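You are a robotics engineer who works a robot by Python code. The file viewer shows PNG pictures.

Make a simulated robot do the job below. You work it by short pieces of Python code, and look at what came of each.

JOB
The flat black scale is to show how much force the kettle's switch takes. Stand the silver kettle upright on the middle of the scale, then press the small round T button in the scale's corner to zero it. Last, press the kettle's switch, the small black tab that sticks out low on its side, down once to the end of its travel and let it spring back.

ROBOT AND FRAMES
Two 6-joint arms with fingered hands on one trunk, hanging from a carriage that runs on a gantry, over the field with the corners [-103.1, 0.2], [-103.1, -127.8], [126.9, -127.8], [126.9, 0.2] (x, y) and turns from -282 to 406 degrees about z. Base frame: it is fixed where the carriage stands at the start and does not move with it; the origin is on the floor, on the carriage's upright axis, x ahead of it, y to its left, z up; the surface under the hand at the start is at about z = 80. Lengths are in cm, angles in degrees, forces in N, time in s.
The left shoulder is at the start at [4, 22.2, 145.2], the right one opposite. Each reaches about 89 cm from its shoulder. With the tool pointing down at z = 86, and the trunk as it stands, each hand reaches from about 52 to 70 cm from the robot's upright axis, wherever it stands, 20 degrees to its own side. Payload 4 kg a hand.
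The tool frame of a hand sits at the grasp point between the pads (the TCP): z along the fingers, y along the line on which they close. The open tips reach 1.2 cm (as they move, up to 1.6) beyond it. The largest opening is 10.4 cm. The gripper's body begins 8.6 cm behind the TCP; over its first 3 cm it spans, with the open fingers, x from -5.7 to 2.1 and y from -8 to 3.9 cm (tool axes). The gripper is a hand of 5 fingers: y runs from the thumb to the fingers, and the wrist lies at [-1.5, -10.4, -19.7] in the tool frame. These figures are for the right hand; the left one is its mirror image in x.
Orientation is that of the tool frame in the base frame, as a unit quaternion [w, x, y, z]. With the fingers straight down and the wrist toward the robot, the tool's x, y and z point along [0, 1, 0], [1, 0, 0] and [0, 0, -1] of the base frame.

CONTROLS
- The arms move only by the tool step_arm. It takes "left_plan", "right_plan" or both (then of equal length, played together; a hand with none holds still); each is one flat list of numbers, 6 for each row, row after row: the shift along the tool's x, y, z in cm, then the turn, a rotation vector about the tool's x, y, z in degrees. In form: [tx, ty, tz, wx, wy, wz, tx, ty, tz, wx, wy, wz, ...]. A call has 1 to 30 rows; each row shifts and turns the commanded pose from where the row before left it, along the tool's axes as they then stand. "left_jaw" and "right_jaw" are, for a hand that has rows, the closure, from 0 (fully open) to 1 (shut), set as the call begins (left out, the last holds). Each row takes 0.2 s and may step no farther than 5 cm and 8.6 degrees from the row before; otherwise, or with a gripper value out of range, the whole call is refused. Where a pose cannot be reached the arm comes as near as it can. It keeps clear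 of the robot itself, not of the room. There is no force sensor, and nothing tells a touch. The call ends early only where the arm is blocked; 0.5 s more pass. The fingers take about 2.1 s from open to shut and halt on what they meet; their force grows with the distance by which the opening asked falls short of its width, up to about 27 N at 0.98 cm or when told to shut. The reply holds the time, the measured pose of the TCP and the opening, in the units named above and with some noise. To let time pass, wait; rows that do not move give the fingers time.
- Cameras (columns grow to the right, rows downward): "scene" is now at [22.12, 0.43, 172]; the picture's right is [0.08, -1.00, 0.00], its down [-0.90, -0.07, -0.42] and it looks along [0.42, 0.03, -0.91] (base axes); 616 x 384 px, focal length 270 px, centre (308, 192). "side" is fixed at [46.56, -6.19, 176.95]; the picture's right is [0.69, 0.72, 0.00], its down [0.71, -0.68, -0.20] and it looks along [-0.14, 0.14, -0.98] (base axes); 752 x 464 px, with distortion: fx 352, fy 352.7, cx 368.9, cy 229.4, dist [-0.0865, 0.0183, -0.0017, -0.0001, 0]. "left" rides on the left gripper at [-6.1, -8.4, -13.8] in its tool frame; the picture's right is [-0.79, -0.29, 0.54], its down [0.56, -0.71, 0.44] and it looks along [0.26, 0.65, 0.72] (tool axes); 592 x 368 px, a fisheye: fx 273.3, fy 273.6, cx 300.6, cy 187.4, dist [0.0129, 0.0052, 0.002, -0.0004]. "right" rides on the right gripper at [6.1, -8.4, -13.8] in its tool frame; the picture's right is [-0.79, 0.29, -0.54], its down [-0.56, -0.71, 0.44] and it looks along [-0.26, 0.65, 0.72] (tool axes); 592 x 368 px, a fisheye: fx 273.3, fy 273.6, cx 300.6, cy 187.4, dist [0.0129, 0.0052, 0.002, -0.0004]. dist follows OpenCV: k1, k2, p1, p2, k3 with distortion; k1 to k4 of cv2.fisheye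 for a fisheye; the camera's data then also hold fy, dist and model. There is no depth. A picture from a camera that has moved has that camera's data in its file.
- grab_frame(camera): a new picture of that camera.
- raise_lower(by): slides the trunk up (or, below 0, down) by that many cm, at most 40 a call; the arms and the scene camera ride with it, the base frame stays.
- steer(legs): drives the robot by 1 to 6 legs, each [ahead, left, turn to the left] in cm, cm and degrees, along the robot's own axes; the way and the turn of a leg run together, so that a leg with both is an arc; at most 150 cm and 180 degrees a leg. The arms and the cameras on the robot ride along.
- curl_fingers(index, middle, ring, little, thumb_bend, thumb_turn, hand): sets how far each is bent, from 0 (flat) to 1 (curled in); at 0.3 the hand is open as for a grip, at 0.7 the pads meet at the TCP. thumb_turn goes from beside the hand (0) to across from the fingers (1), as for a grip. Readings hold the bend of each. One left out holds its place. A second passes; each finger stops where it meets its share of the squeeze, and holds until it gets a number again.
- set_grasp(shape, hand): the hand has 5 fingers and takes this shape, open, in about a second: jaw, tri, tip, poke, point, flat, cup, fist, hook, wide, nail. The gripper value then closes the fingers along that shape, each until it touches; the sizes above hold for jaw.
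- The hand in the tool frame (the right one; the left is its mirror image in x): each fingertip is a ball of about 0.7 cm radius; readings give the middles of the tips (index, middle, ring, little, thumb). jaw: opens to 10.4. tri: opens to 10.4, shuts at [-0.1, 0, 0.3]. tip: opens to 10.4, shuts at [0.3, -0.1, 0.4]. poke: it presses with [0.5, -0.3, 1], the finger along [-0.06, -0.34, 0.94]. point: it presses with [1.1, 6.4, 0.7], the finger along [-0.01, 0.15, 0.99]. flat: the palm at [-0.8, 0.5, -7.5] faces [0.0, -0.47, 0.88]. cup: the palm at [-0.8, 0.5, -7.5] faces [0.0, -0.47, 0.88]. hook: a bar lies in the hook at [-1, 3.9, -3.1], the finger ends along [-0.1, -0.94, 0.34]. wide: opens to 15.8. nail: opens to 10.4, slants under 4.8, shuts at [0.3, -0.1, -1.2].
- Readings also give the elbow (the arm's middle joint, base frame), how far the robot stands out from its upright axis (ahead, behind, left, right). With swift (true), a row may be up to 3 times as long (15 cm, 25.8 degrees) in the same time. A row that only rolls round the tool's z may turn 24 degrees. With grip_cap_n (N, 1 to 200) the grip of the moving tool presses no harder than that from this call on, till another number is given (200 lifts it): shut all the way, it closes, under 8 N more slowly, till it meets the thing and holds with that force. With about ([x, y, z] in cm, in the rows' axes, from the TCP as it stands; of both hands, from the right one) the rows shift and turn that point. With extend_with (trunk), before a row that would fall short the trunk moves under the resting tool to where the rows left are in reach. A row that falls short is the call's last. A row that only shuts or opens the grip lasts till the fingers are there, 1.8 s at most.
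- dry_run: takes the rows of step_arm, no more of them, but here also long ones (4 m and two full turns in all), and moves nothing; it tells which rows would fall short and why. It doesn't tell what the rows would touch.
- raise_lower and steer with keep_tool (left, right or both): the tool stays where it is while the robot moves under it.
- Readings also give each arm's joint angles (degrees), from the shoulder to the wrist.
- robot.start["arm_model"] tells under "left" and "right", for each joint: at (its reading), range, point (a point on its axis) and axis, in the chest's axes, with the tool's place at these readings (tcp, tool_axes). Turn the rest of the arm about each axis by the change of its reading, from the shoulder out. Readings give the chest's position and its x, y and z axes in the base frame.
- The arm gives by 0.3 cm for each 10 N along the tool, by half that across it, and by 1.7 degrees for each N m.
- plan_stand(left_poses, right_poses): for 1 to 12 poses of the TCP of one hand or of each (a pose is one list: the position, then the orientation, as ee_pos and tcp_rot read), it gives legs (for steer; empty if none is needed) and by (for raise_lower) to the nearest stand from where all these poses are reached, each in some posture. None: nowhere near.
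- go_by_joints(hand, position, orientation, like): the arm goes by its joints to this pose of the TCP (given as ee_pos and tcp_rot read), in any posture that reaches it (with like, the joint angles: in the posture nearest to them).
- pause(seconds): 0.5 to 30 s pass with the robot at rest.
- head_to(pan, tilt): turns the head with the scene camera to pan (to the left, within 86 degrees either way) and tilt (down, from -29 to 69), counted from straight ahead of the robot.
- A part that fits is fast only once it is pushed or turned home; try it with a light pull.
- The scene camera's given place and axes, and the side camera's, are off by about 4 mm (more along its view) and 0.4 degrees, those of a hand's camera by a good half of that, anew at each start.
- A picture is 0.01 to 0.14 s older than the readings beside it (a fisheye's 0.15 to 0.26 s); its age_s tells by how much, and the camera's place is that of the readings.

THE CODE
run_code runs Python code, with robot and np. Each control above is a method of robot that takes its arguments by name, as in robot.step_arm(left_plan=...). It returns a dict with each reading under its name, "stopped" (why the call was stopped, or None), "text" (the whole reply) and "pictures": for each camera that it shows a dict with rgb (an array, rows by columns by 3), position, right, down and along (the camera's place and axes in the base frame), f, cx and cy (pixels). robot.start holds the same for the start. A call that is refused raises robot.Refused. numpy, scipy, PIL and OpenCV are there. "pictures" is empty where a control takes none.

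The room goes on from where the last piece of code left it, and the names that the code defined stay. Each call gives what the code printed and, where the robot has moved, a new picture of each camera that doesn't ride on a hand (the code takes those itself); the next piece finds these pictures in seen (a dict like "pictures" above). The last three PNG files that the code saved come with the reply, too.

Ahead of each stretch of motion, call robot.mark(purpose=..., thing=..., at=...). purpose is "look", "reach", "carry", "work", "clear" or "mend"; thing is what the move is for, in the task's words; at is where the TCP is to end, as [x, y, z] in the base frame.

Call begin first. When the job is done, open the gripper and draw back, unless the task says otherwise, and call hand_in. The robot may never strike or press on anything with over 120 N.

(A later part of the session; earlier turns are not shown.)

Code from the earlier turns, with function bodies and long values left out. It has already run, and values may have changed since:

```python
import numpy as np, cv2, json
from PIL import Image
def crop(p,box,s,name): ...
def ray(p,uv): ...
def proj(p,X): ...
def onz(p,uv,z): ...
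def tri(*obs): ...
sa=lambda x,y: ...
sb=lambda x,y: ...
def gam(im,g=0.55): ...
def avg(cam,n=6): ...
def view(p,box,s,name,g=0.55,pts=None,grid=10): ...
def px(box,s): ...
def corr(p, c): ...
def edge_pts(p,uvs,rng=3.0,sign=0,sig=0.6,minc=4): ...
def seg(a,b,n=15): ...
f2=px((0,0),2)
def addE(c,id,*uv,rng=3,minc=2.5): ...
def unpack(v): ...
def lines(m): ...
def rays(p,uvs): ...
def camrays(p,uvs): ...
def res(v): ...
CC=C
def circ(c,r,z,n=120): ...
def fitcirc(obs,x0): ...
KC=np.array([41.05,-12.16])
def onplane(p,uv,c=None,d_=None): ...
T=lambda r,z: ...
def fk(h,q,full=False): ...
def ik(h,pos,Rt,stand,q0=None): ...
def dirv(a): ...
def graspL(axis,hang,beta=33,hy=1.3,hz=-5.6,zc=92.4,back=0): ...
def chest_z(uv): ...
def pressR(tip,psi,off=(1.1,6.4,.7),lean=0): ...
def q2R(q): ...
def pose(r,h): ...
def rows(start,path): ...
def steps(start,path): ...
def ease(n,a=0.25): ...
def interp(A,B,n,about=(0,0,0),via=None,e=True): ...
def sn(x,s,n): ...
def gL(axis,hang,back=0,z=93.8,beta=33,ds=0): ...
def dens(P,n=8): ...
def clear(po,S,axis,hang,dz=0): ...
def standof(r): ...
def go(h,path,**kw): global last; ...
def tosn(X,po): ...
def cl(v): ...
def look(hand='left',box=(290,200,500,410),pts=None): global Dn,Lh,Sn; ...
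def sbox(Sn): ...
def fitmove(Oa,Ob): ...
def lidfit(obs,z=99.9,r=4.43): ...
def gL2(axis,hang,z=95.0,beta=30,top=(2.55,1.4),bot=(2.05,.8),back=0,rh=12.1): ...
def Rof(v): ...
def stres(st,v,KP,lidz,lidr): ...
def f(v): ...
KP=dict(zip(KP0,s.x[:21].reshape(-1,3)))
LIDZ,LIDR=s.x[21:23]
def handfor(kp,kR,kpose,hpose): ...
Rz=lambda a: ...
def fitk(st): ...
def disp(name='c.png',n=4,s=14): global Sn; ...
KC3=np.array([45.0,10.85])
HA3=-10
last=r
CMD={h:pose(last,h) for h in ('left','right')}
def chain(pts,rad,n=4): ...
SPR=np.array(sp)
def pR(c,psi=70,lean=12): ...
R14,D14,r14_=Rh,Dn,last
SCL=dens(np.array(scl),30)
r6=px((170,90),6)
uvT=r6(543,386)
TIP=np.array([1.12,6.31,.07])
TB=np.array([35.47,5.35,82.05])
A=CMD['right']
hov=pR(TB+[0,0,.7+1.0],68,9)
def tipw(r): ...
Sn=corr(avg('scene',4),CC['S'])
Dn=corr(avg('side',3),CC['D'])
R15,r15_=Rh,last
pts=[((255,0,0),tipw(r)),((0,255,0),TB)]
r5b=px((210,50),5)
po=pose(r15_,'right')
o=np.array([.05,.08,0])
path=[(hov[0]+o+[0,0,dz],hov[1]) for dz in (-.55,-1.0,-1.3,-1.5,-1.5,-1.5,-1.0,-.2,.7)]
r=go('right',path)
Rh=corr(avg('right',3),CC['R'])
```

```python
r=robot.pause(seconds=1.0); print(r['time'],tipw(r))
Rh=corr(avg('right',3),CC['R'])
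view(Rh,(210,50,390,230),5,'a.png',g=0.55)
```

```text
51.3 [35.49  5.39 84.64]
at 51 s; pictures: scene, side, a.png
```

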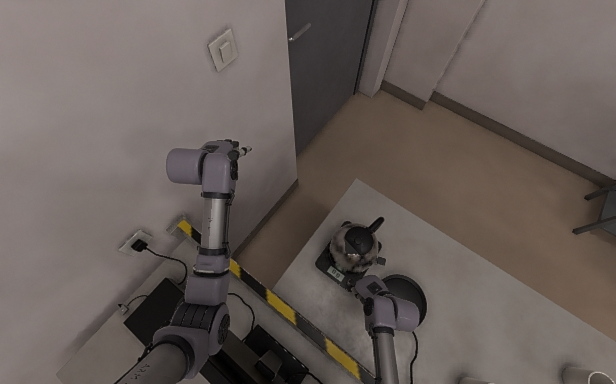

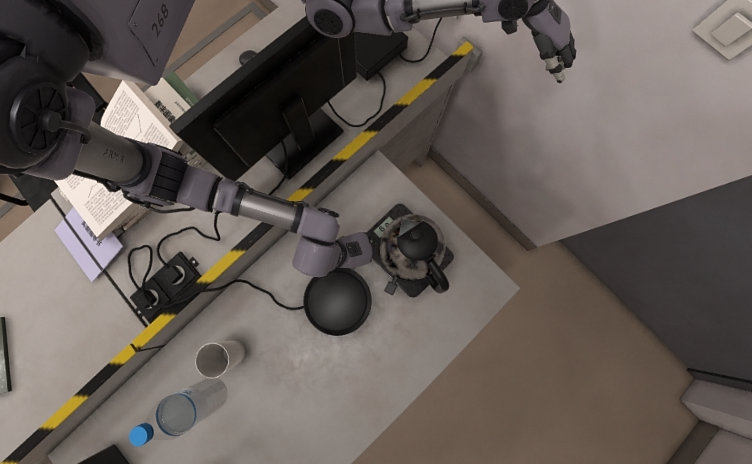

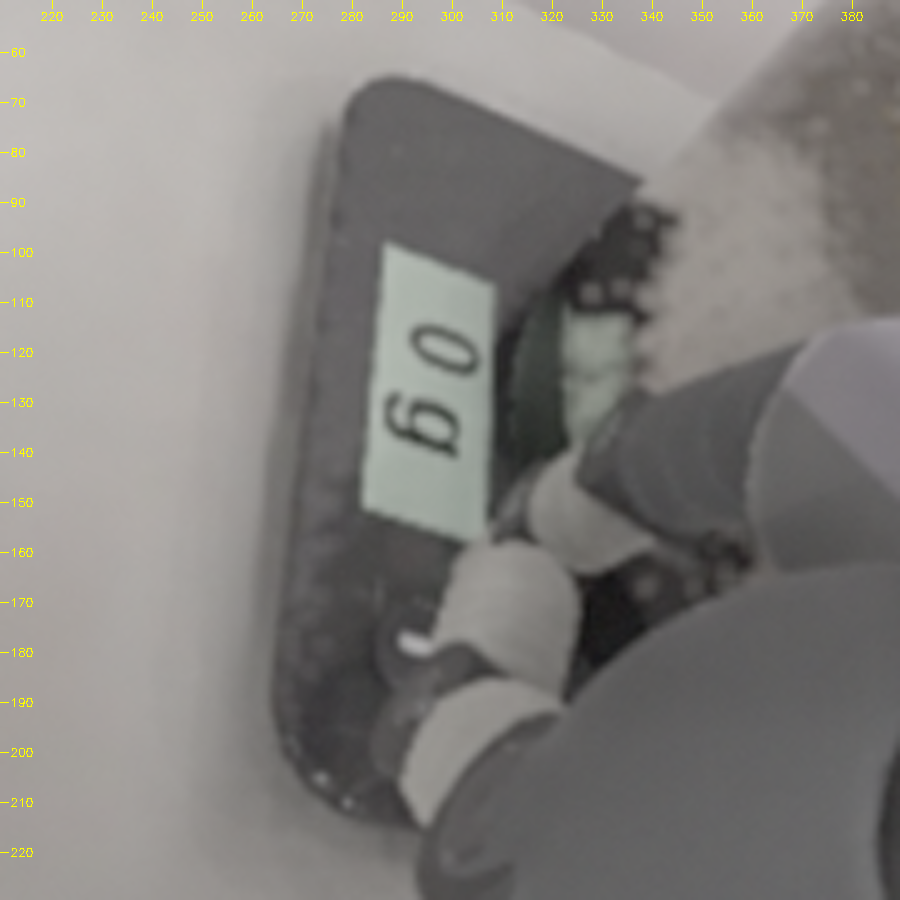

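```python
TAB=np.array([48.8,.25,83.75]); xt=dirv(158); yt=dirv(68)
robot.mark(purpose='reach',thing="kettle's switch",at=[float(v) for v in pR(TAB+[0,0,1.5],68,9)[0].round(1)])
A=CMD['right']; v2=pR(TAB+[0,0,5.5]-1.2*xt-3.2*yt,68,9)
path=interp(A,v2,11,about=TIP,via=(36.5,-4.5,90))
print([[float(c) for c in clear(po,SPR,KC3,HA3,-.1)] for po in path])
d=robot.dry_run(right_plan=rows(A,path)); print(d['text'])
if 'short' not in d['text']:
    r=go('right',path); print('tip',tipw(r))
    Rh=corr(avg('right',6),CC['R']); Dn=corr(avg('side',3),CC['D']); Sn=corr(avg('scene',3),CC['S']); R16,D16,S16,r16_=Rh,Dn,Sn,last
    tc=np.array([np.r_[KC3,82.3]+Rz(HA3)@KP[k] for k in ('t1','t2','t3','t4')])
    view(Rh,(0,0,592,368),2,'a.png',grid=50,g=0.6,pts=[((255,0,0),tc)])
    view(Rh,(230,100,340,210),9,'b.png',g=0.55,pts=[((255,0,0),tc)])
    view(Dn,(355,225,445,325),9,'c.png',g=0.5,pts=[((255,0,0),tc)])
```

```text
[[1.8, 11.8, 84.1], [2.4, 12.3, 84.8], [3.2, 13.0, 85.8], [3.9, 13.7, 86.7], [4.4, 14.2, 87.4], [4.8, 13.7, 88.0], [5.0, 13.1, 88.4], [5.1, 12.4, 88.6], [5.3, 11.7, 88.6], [5.5, 11.4, 88.6], [5.6, 11.2, 88.5]]
every row is in reach
right fingertips at the last pose, as now bent (base frame): [[48.6, -3.2, 89.4], [48.4, -9.5, 96.1], [49.8, -10.2, 96.7], [51.2, -10.9, 97.2], [47.0, -5.4, 92.5]]
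stopped None t 54.0 pos [47.34 -9.39 90.37] err [-0.08 -0.04  0.06] rot err(base) [ 0.27  0.18 -0.1 ] q [-10.0, 14.8, 0.0, 89.7, 34.1, -57.9, -42.9] chest z 155.22
tip [48.67 -3.31 89.42]
at 54 s; pictures: scene, side, a.png, b.png, c.png
```

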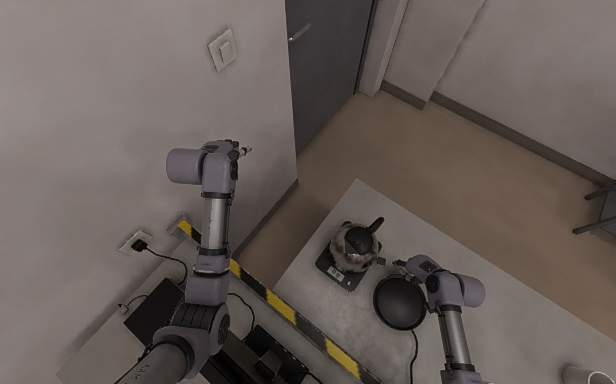

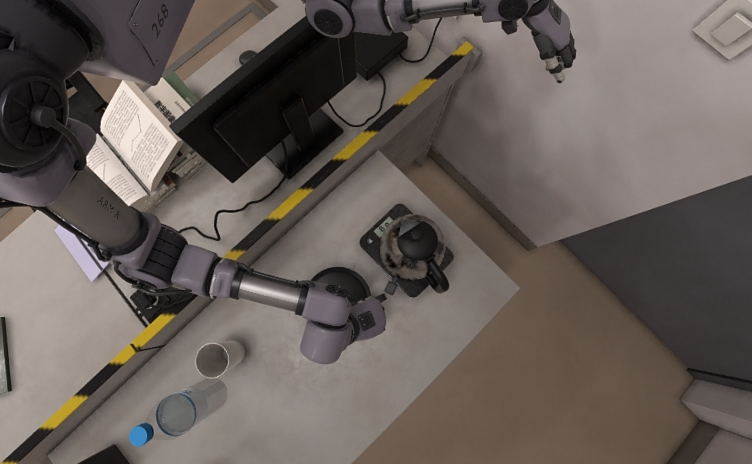

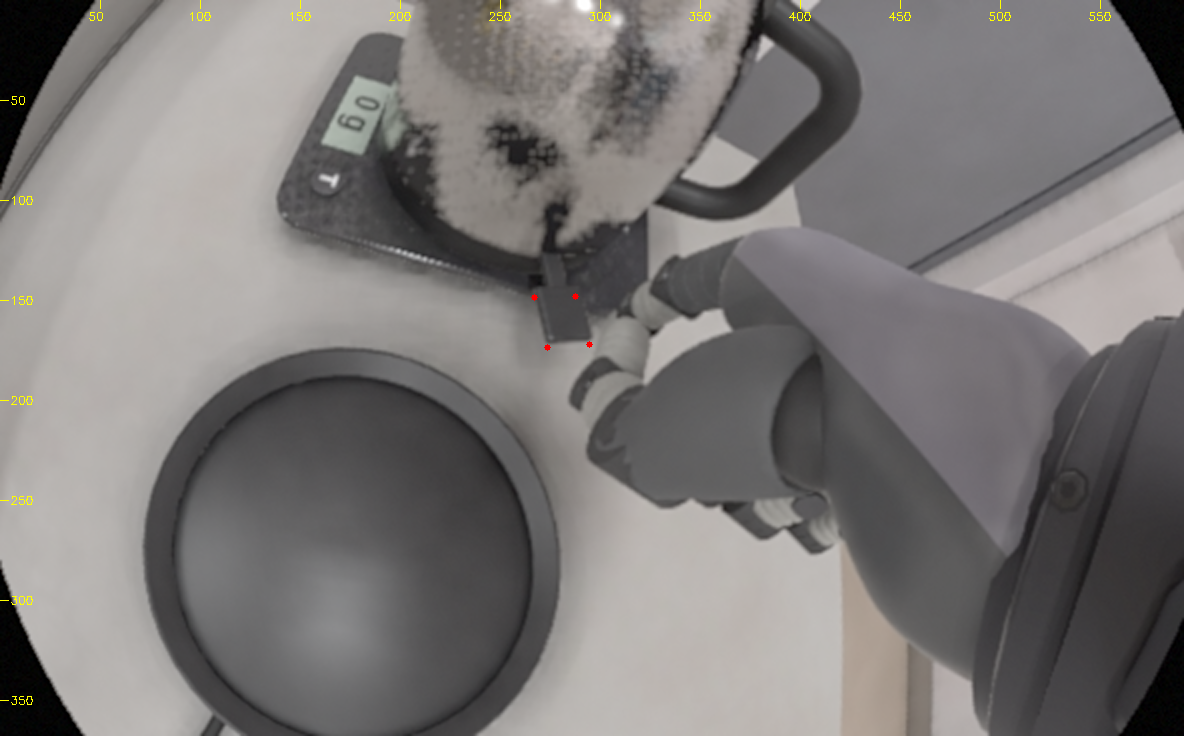

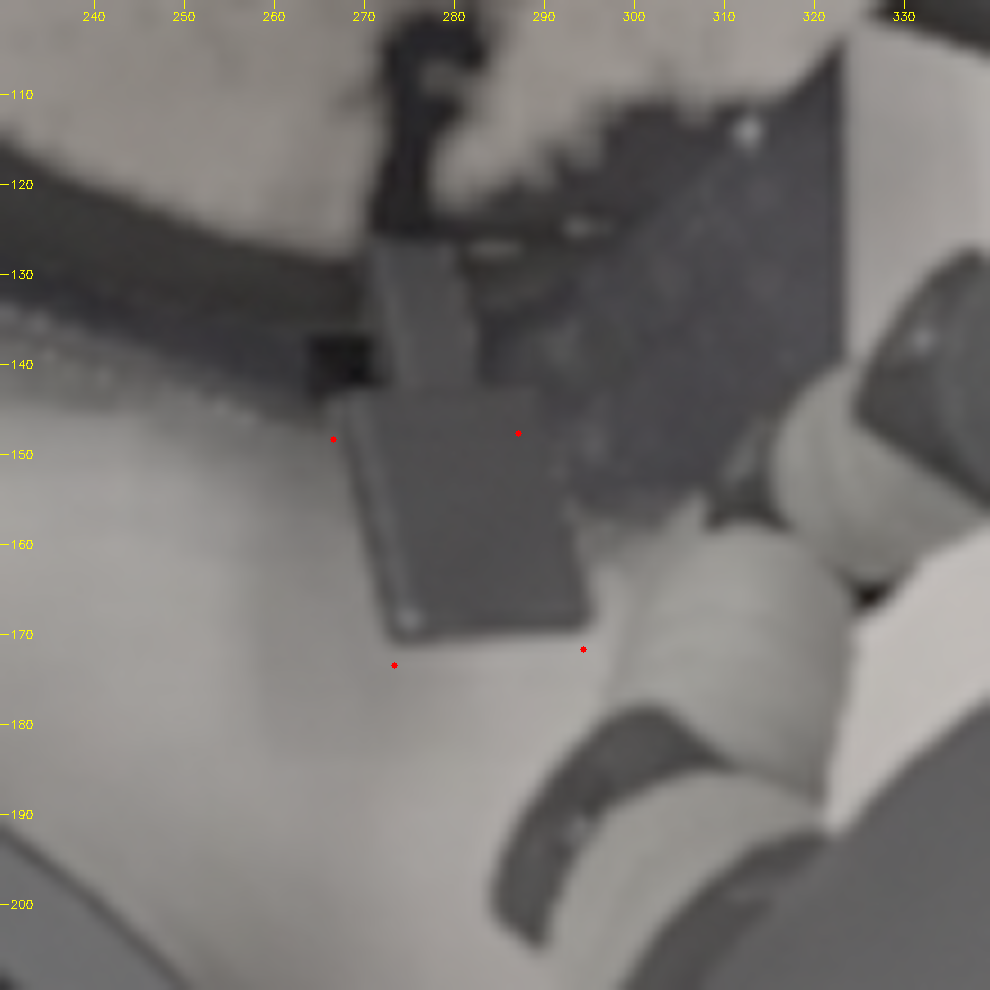

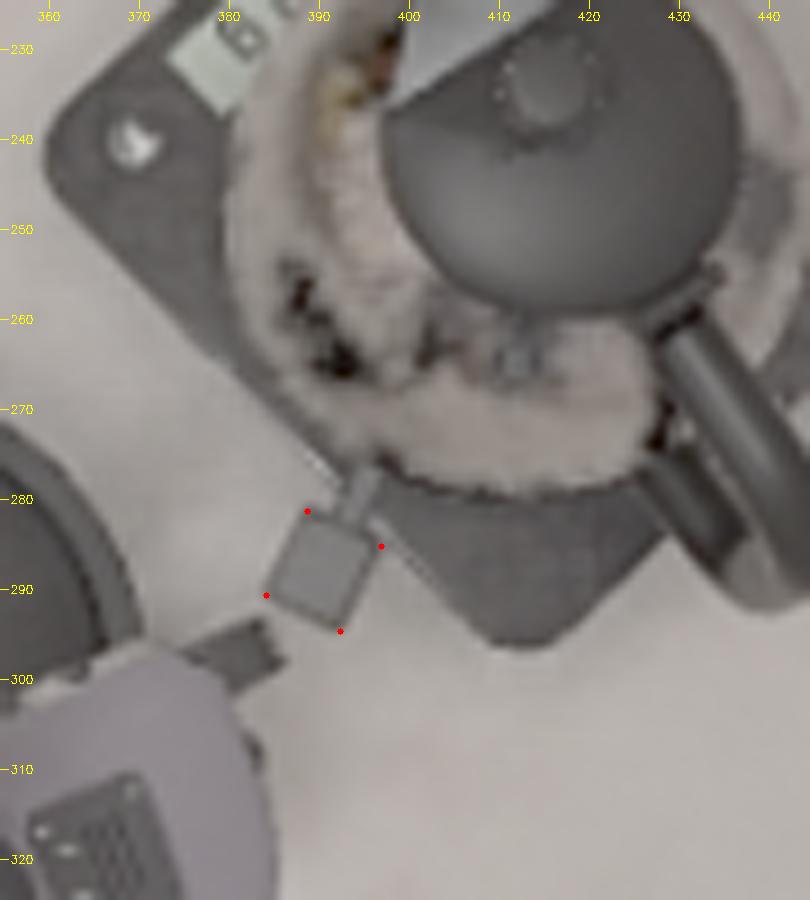

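```python
r9=px((230,100),9); d9=px((355,225),9)
cs=[]
for nm,a,b in (('t1',(593,620),(339,630)),('t2',(402,628),(267,594)),('t3',(348,388),(307,511)),('t4',(532,383),(381,546))):
    X=tri((R16,r9(*a)),(D16,d9(*b))); cs.append(X[0]); print(nm,X)
print(np.mean(cs,0))
print('T again',onz(R16,f2(327,180),82.05))
```

```text
t1 (array([50.25, -0.62, 84.36]), [0.08, 0.08])
t2 (array([48.05, -1.38, 84.41]), [0.11, 0.11])
t3 (array([47.12,  1.11, 84.63]), [0.14, 0.14])
t4 (array([49.32,  1.97, 84.52]), [0.16, 0.16])
[48.68  0.27 84.48]
T again [35.6   5.55 82.05]
at 54 s; pictures: none, as the robot has not moved
```

```python
TAB=np.array([48.72,.22,84.45])
robot.mark(purpose='work',thing="kettle's switch",at=[float(v) for v in pR(TAB+[0,0,-.5],68,9)[0].round(1)])
A=CMD['right']; at=lambda d:pR(TAB+[0,0,.7-d],68,9)
path=interp(A,at(-1.0),5,about=TIP,via=TAB+[0,-.3,3.8],e=False)+[at(d) for d in (-.4,0,.3,.5,.5)]
r=go('right',path); 
LOG=[]
def snap():
    global Rh,Dn
    Rh=corr(avg('right',3),CC['R']); Dn=corr(avg('side',3),CC['D']); LOG.append((Rh,Dn,last))
    print('tip',tipw(last),last['right_fingertips'][0])
    view(Rh,(140,20,380,220),5,'a.png',g=0.55)
snap()
```

```text
stopped None t 56.2 pos [47.28 -5.68 85.74] err [-0.15  0.29  0.03] rot err(base) [ 0.27  0.18 -0.1 ] q [-3.6, 8.6, 0.0, 76.3, 30.9, -52.0, -48.3] chest z 155.22
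tip [48.61  0.4  84.79] [1.05, 6.21, 0.0]
at 56 s; pictures: scene, side, a.png
```

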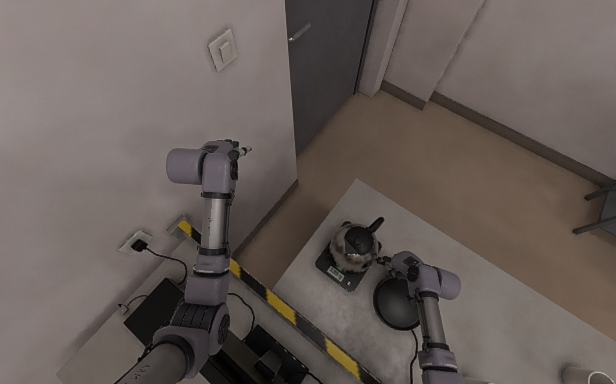

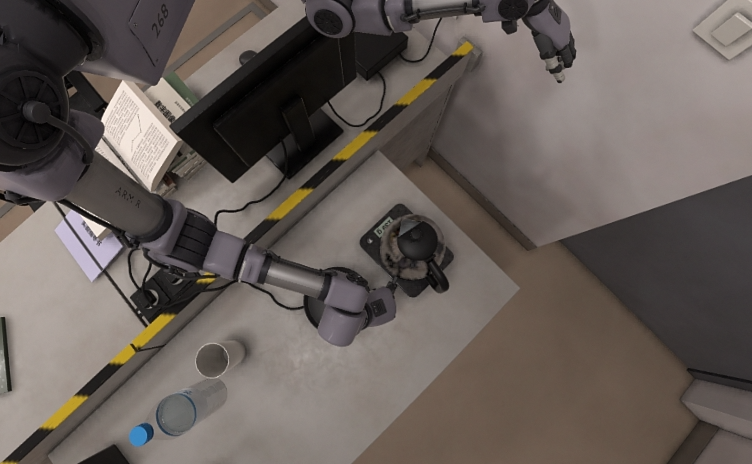

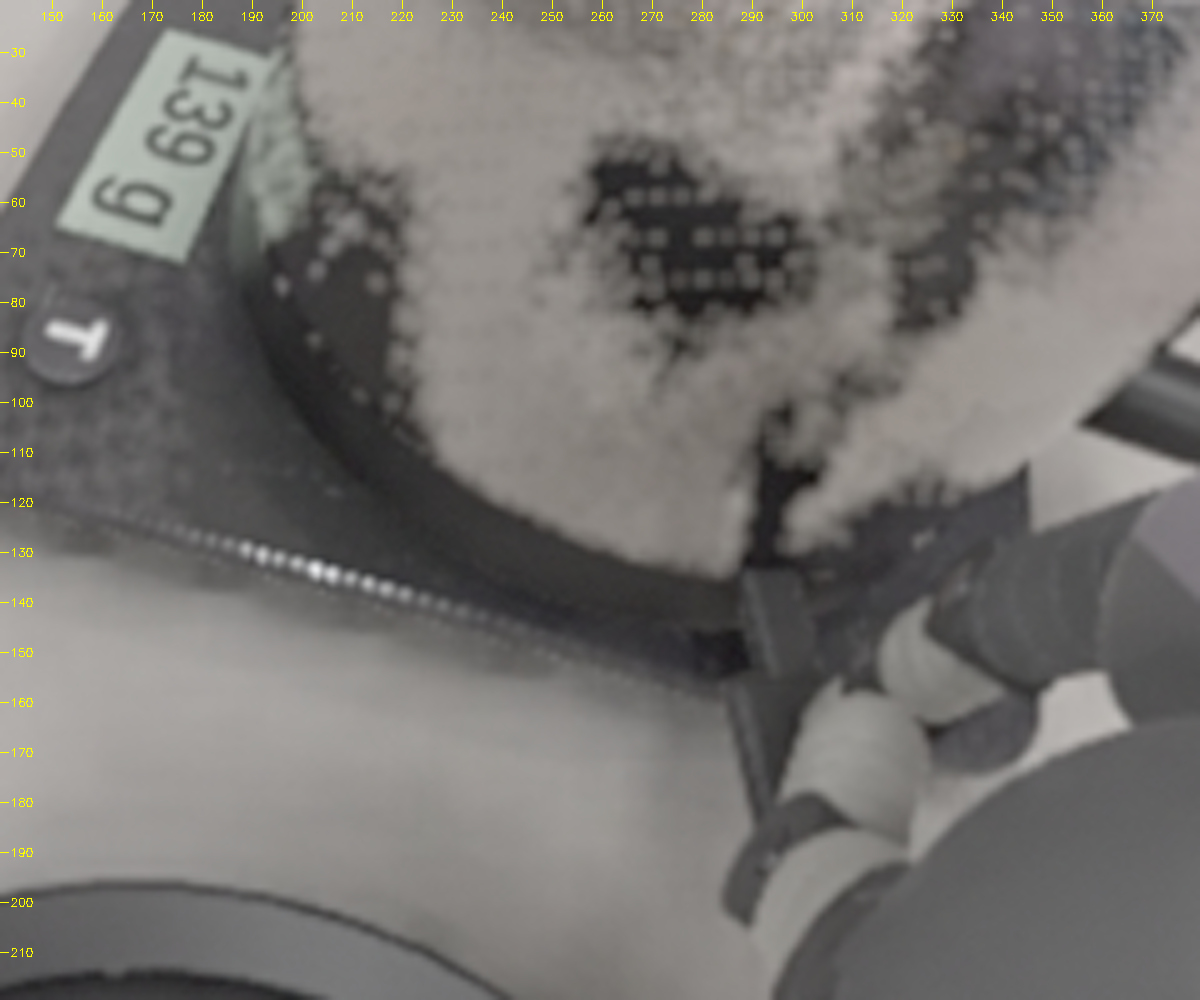

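```python
r=go('right',[at(.75),at(.95),at(.95)]); snap()
```

```text
stopped None t 56.9 pos [47.36 -5.85 85.26] err [-0.07  0.12  0.  ] rot err(base) [ 0.27  0.18 -0.1 ] q [-3.2, 8.6, 0.0, 74.8, 31.3, -51.2, -49.0] chest z 155.21
tip [48.63  0.41 84.2 ] [1.17, 6.37, 0.09]
at 57 s; pictures: scene, side, a.png
```

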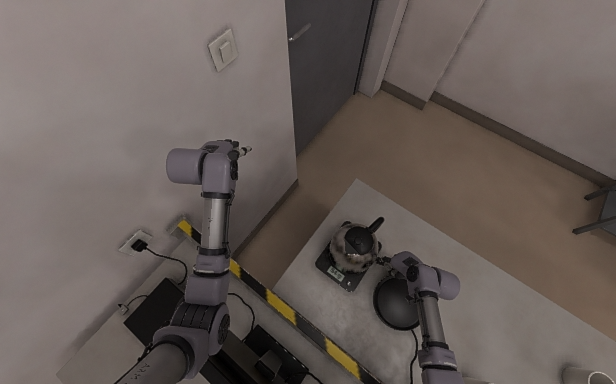

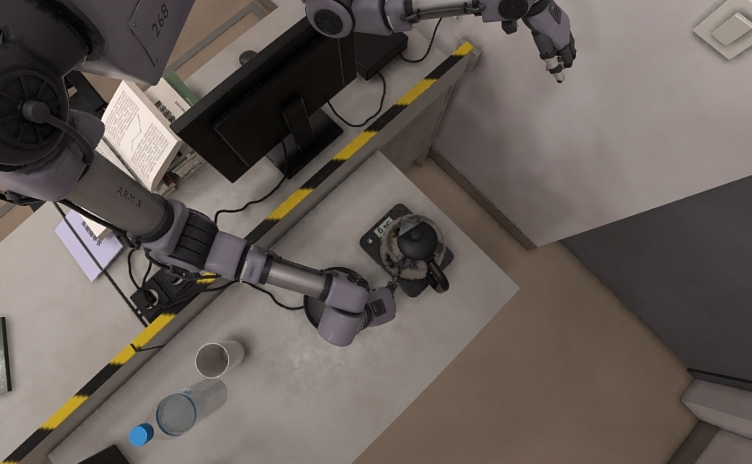

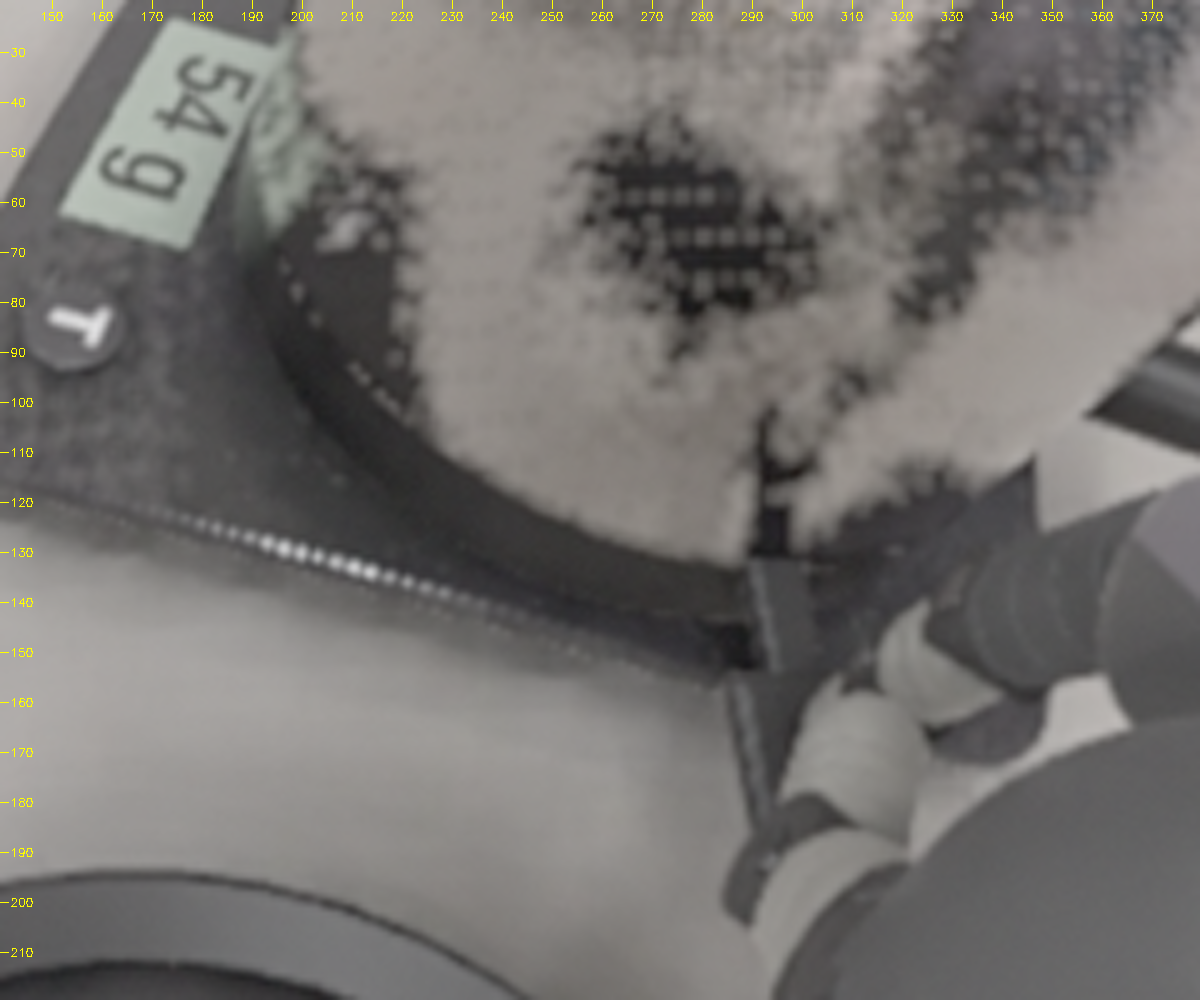

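```python
r=go('right',[at(1.15),at(1.3),at(1.3)]); snap()
```

```text
stopped None t 57.8 pos [47.44 -5.87 85.09] err [0.01 0.1  0.18] rot err(base) [0.59 0.01 0.02] q [-2.9, 8.7, 0.0, 74.0, 32.0, -50.7, -49.6] chest z 155.22
tip [48.64  0.47 84.12] [1.26, 6.4, 0.03]
at 58 s; pictures: scene, side, a.png
```

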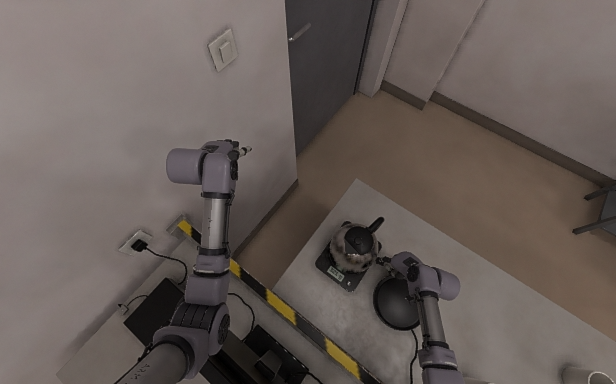

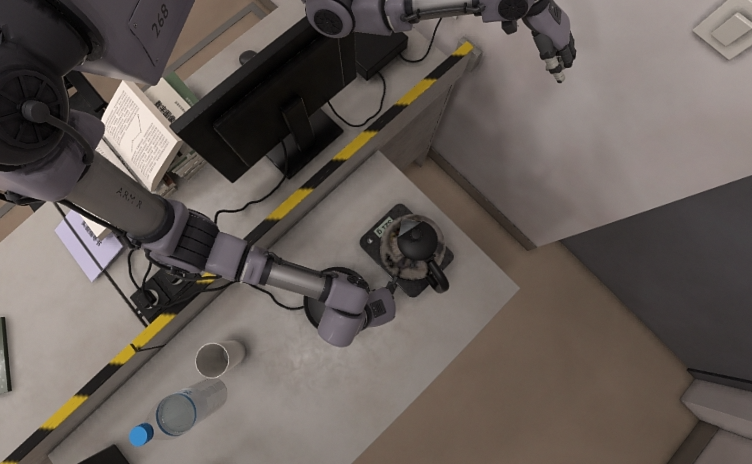

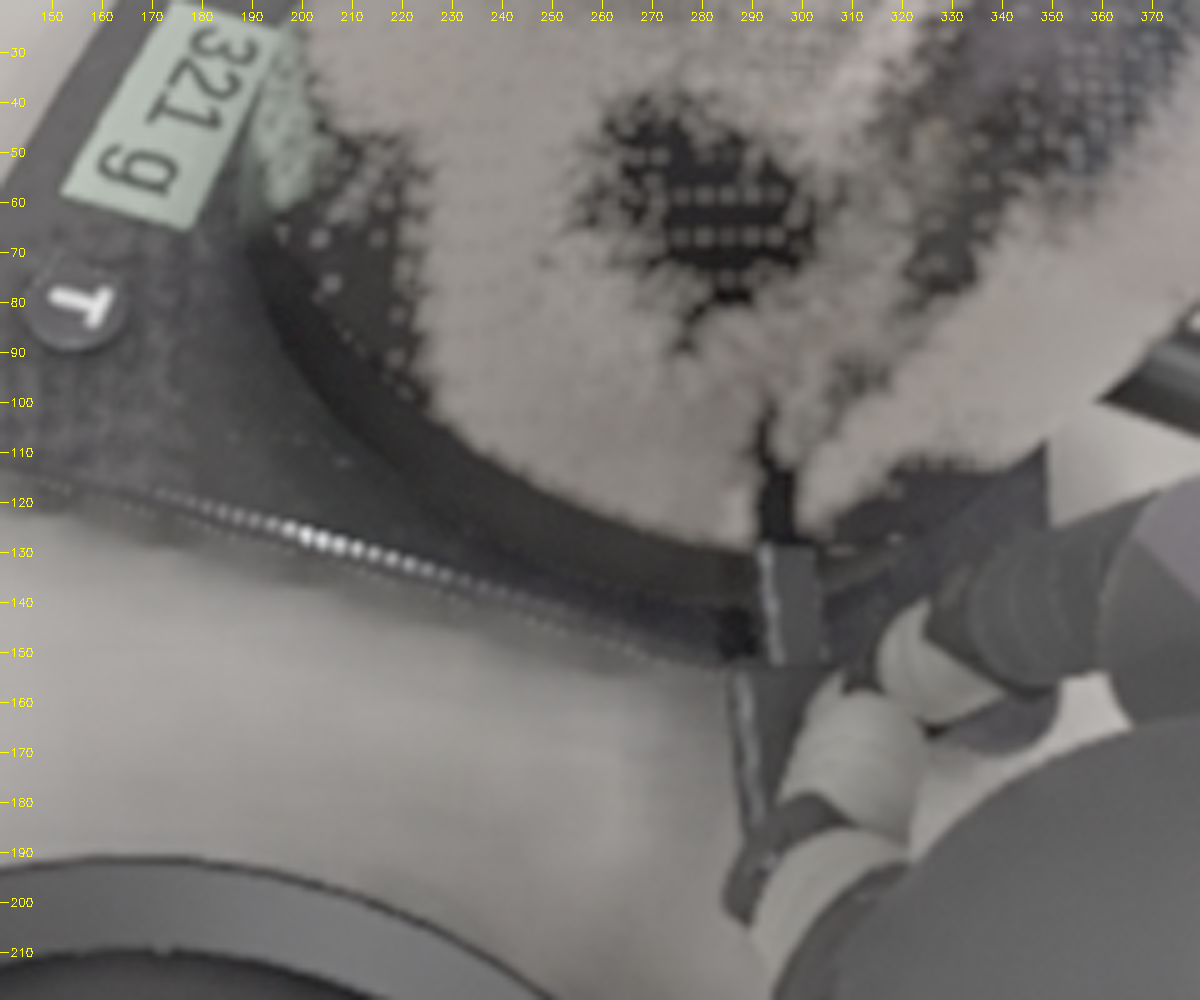

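```python
r=go('right',[at(1.45),at(1.45)]); snap()
view(Rh,(140,10,380,210),5,'a.png',g=0.55)
ims=[]
for i,(a,b,c) in enumerate(LOG):
    view(a,(260,110,320,200),6,'t.png',g=0.45); ims.append(np.array(Image.open('t.png')))
import os; os.remove('t.png')
Image.fromarray(np.hstack(ims)).save('b.png')
```

```text
stopped None t 58.8 pos [47.48 -5.87 85.04] err [0.05 0.1  0.28] rot err(base) [ 0.79 -0.14  0.13] q [-2.9, 8.8, 0.0, 73.9, 32.3, -50.4, -49.9] chest z 155.22
tip [48.71  0.41 84.22] [1.2, 6.34, -0.08]
at 59 s; pictures: scene, side, a.png, b.png
```

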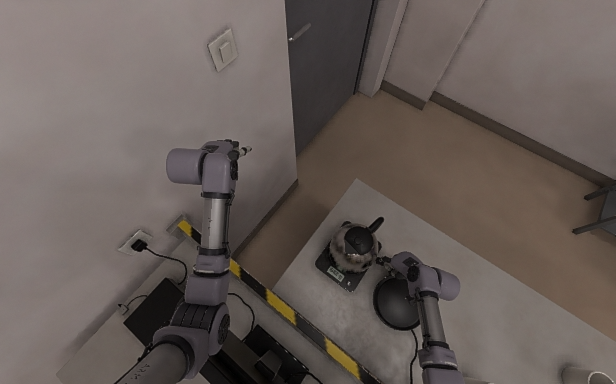

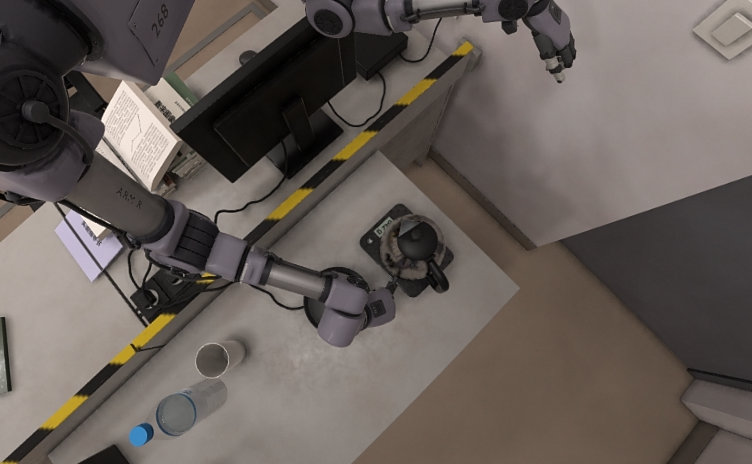

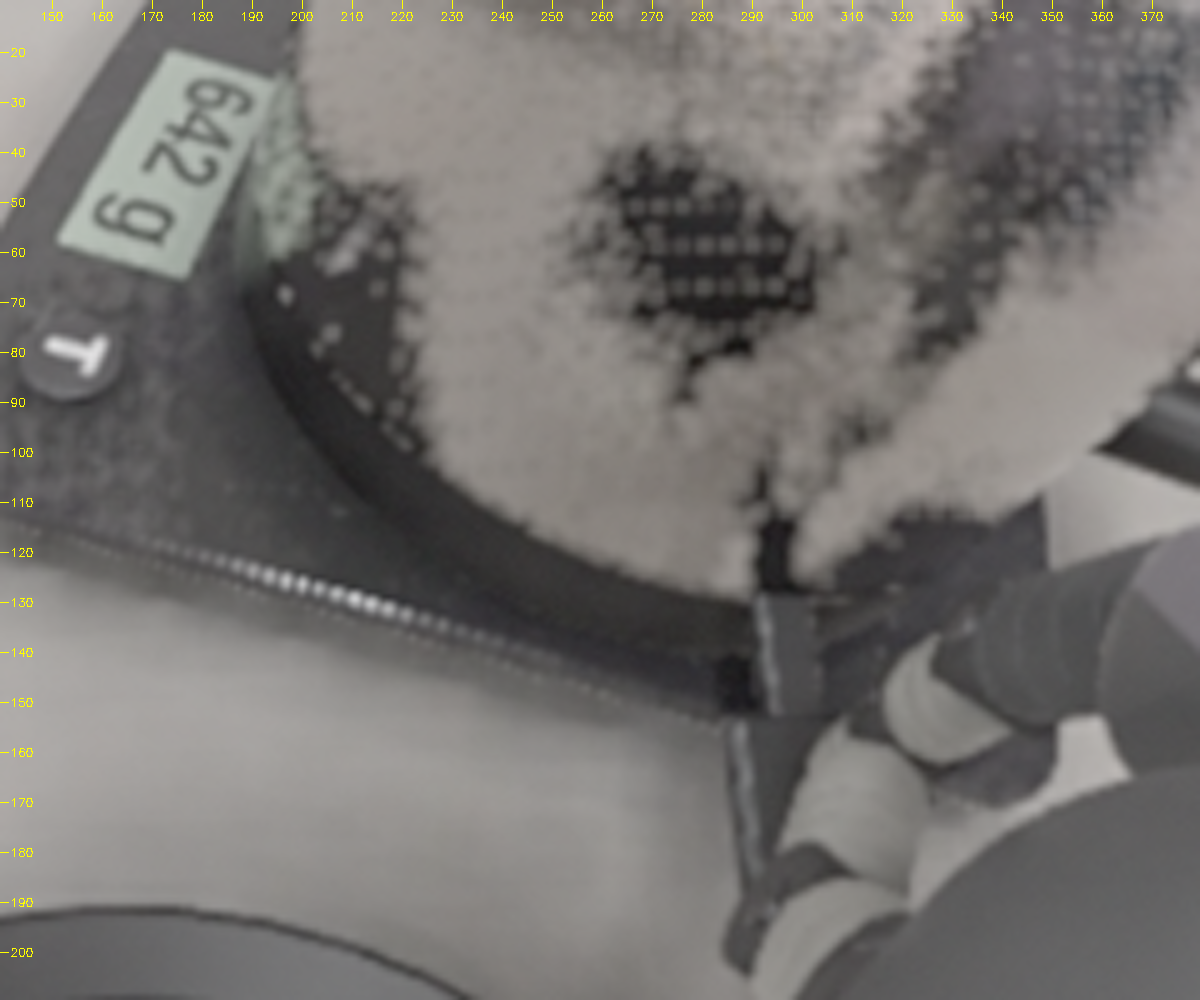

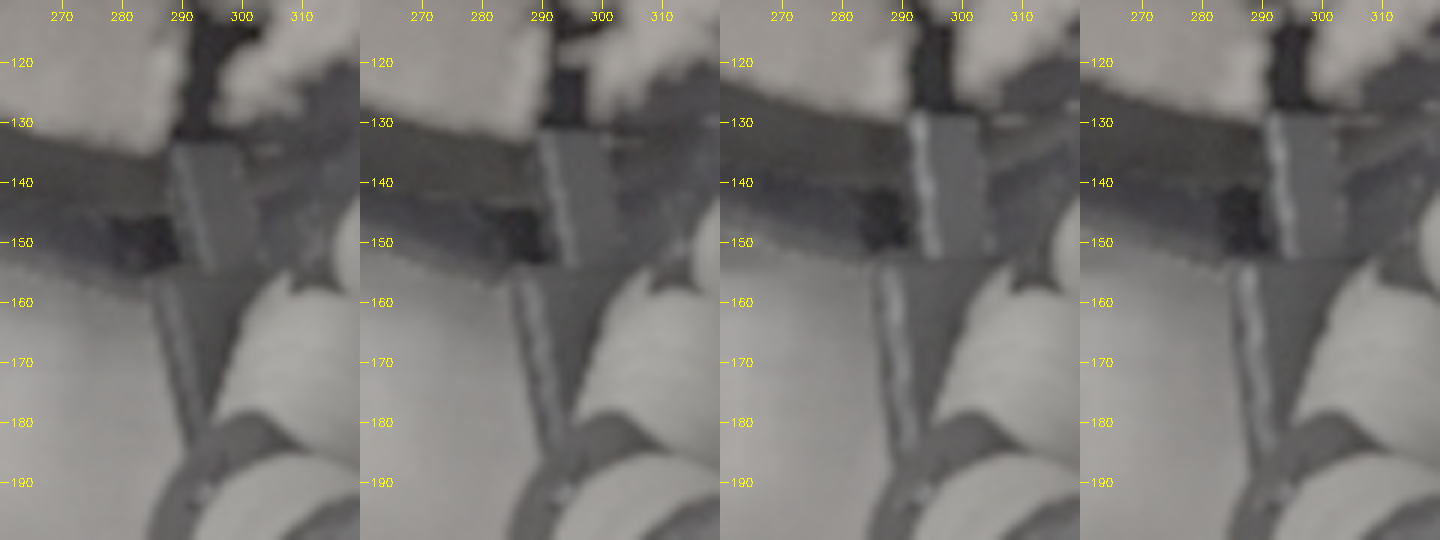

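```python
A=CMD['right']; endp=pR([50,-10,101],55,5)
robot.mark(purpose='clear',thing="kettle's switch",at=[float(v) for v in endp[0].round(1)])
path=[at(d) for d in (1.1,.6,0,-.8)]+interp(at(-.8),endp,10,about=TIP,via=TAB+[0,-2.5,9],e=False)[:-2]
path+=interp(path[-1],endp,3,about=TIP,e=False)
print([float(min(clear(po,SPR,KC3,HA3,-.1)[:2])) for po in path],steps(A,path)[0])
d=robot.dry_run(right_plan=rows(A,path)); print(d['text'])
if 'short' not in d['text']:
    r=go('right',path)
    r=robot.set_grasp(shape='jaw',hand='right'); last=r; print(r['right_opening'],r['left_opening'],r['stopped'])
    Rh=corr(avg('right',4),CC['R']); Dn=corr(avg('side',4),CC['D']); Sn=corr(avg('scene',4),CC['S'])
    cs=np.array(cs)
    view(Rh,(0,0,592,368),2,'a.png',grid=50,g=0.6,pts=[((255,0,0),cs)])
    view(Dn,(295,195,475,345),6,'b.png',g=0.5,pts=[((255,0,0),cs),((0,255,0),np.vstack([circ(KC3,LIDR,82.4+LIDZ),circ(KC,8.93,82.8),SCL]))])
    view(Sn,(305,205,405,305),9,'c.png',g=0.5,pts=[((255,0,0),cs)])
```

```text
[1.9, 1.9, 2.0, 2.1, 2.7, 3.5, 4.4, 5.4, 6.6, 7.9, 9.4, 11.0, 12.2, 13.5, 14.7] [0.35 0.5  0.6  0.8  1.56 1.59 1.63 1.68 1.73 1.79 1.85 1.92 1.35 1.35
 1.34]
every row is in reach
right fingertips at the last pose, as now bent (base frame): [[49.9, -9.9, 101.2], [47.9, -16.5, 107.4], [49.2, -17.5, 108.0], [50.4, -18.6, 108.4], [47.7, -12.0, 104.1]]
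stopped None t 62.3 pos [ 47.35 -15.74 101.61] err [ 0.03  0.05 -0.01] rot err(base) [-0.08 -0.1   0.28] q [-27.8, 35.5, 0.0, 115.0, 36.7, -51.8, -10.8] chest z 155.21
9.49 4.0 None
at 63 s; pictures: scene, side, a.png, b.png, c.png
```

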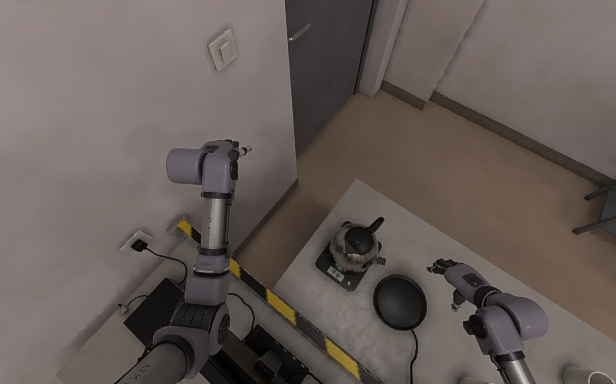

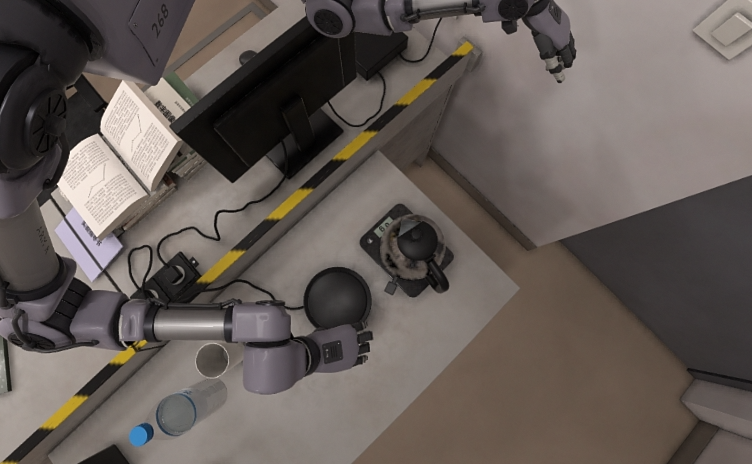

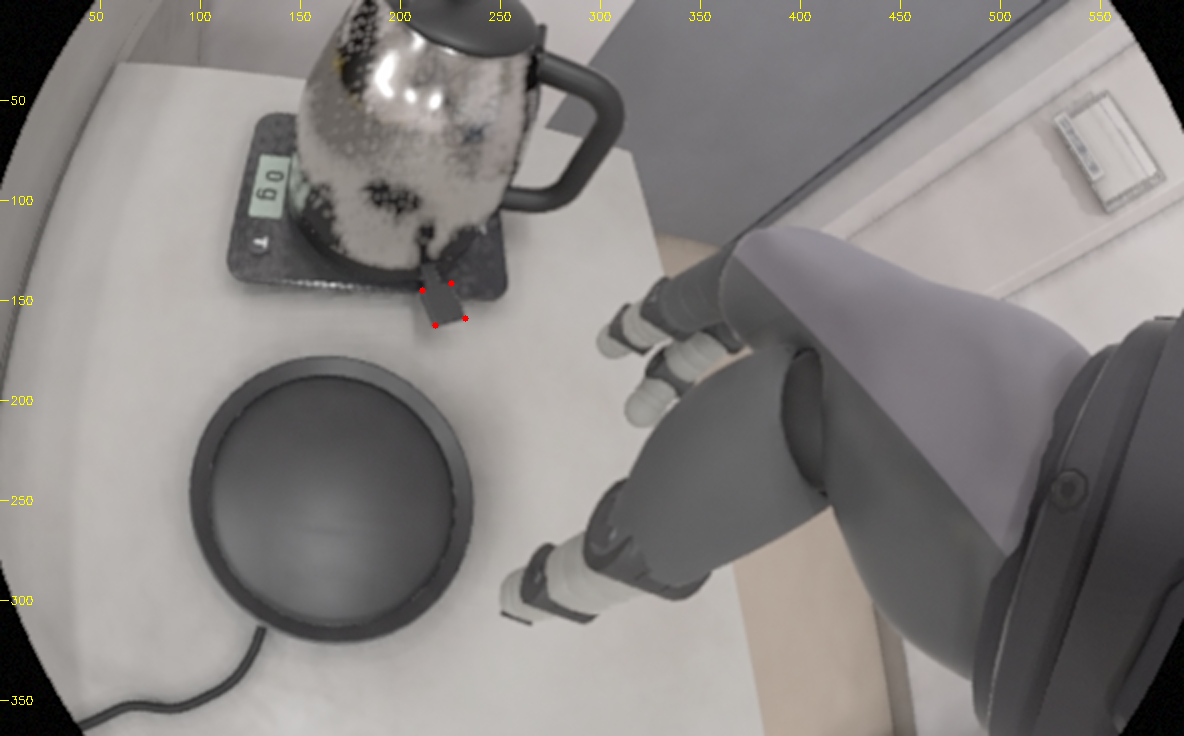

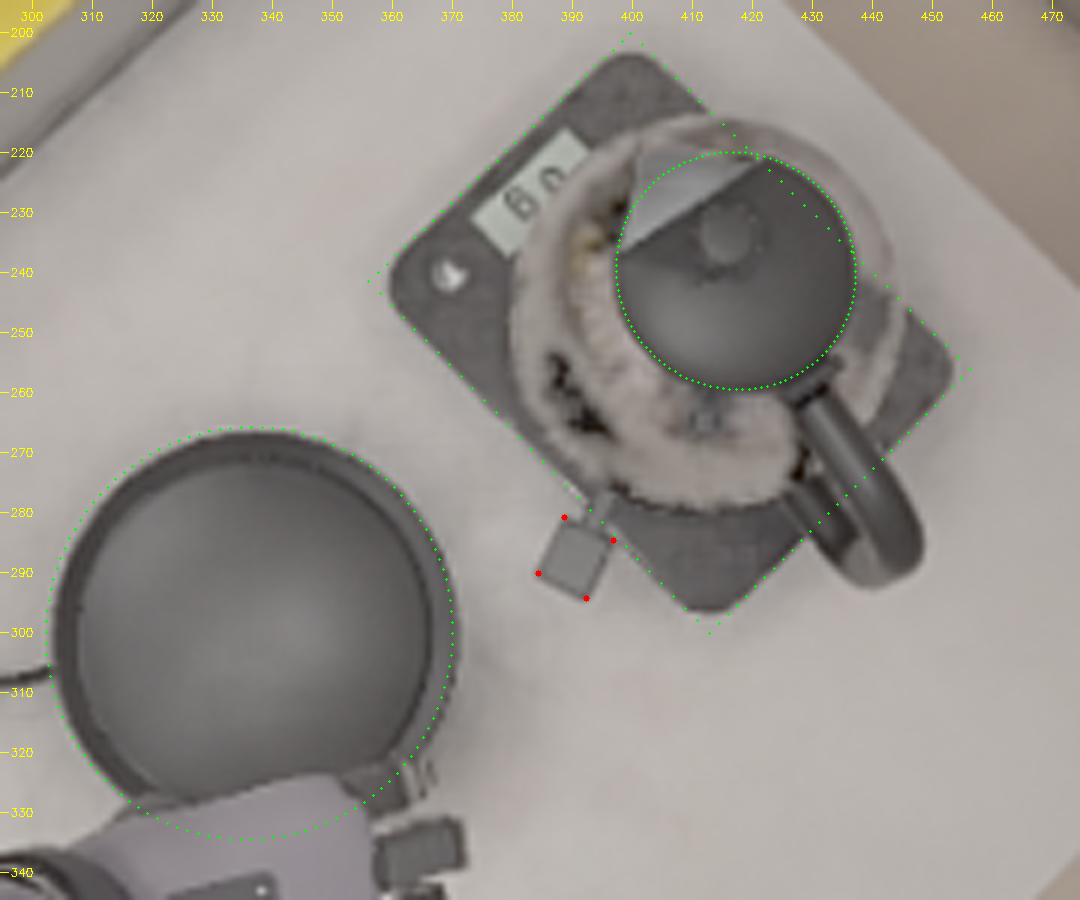

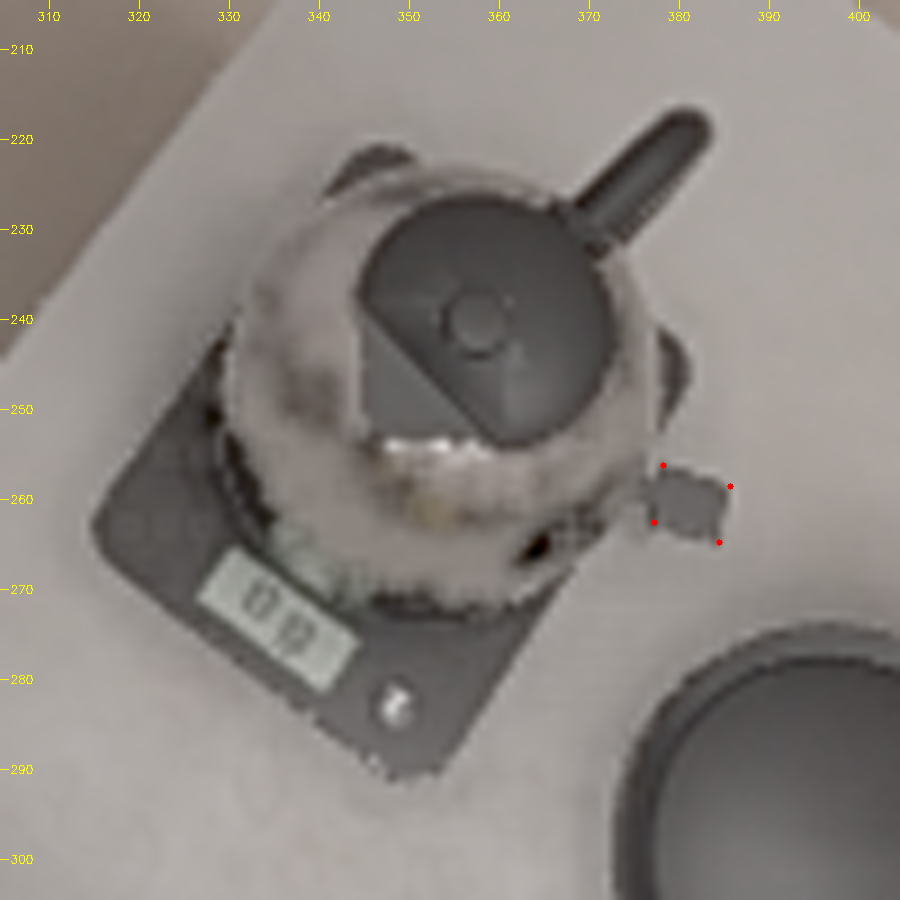

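Request:
hand_in()

```text
Handed in.
```

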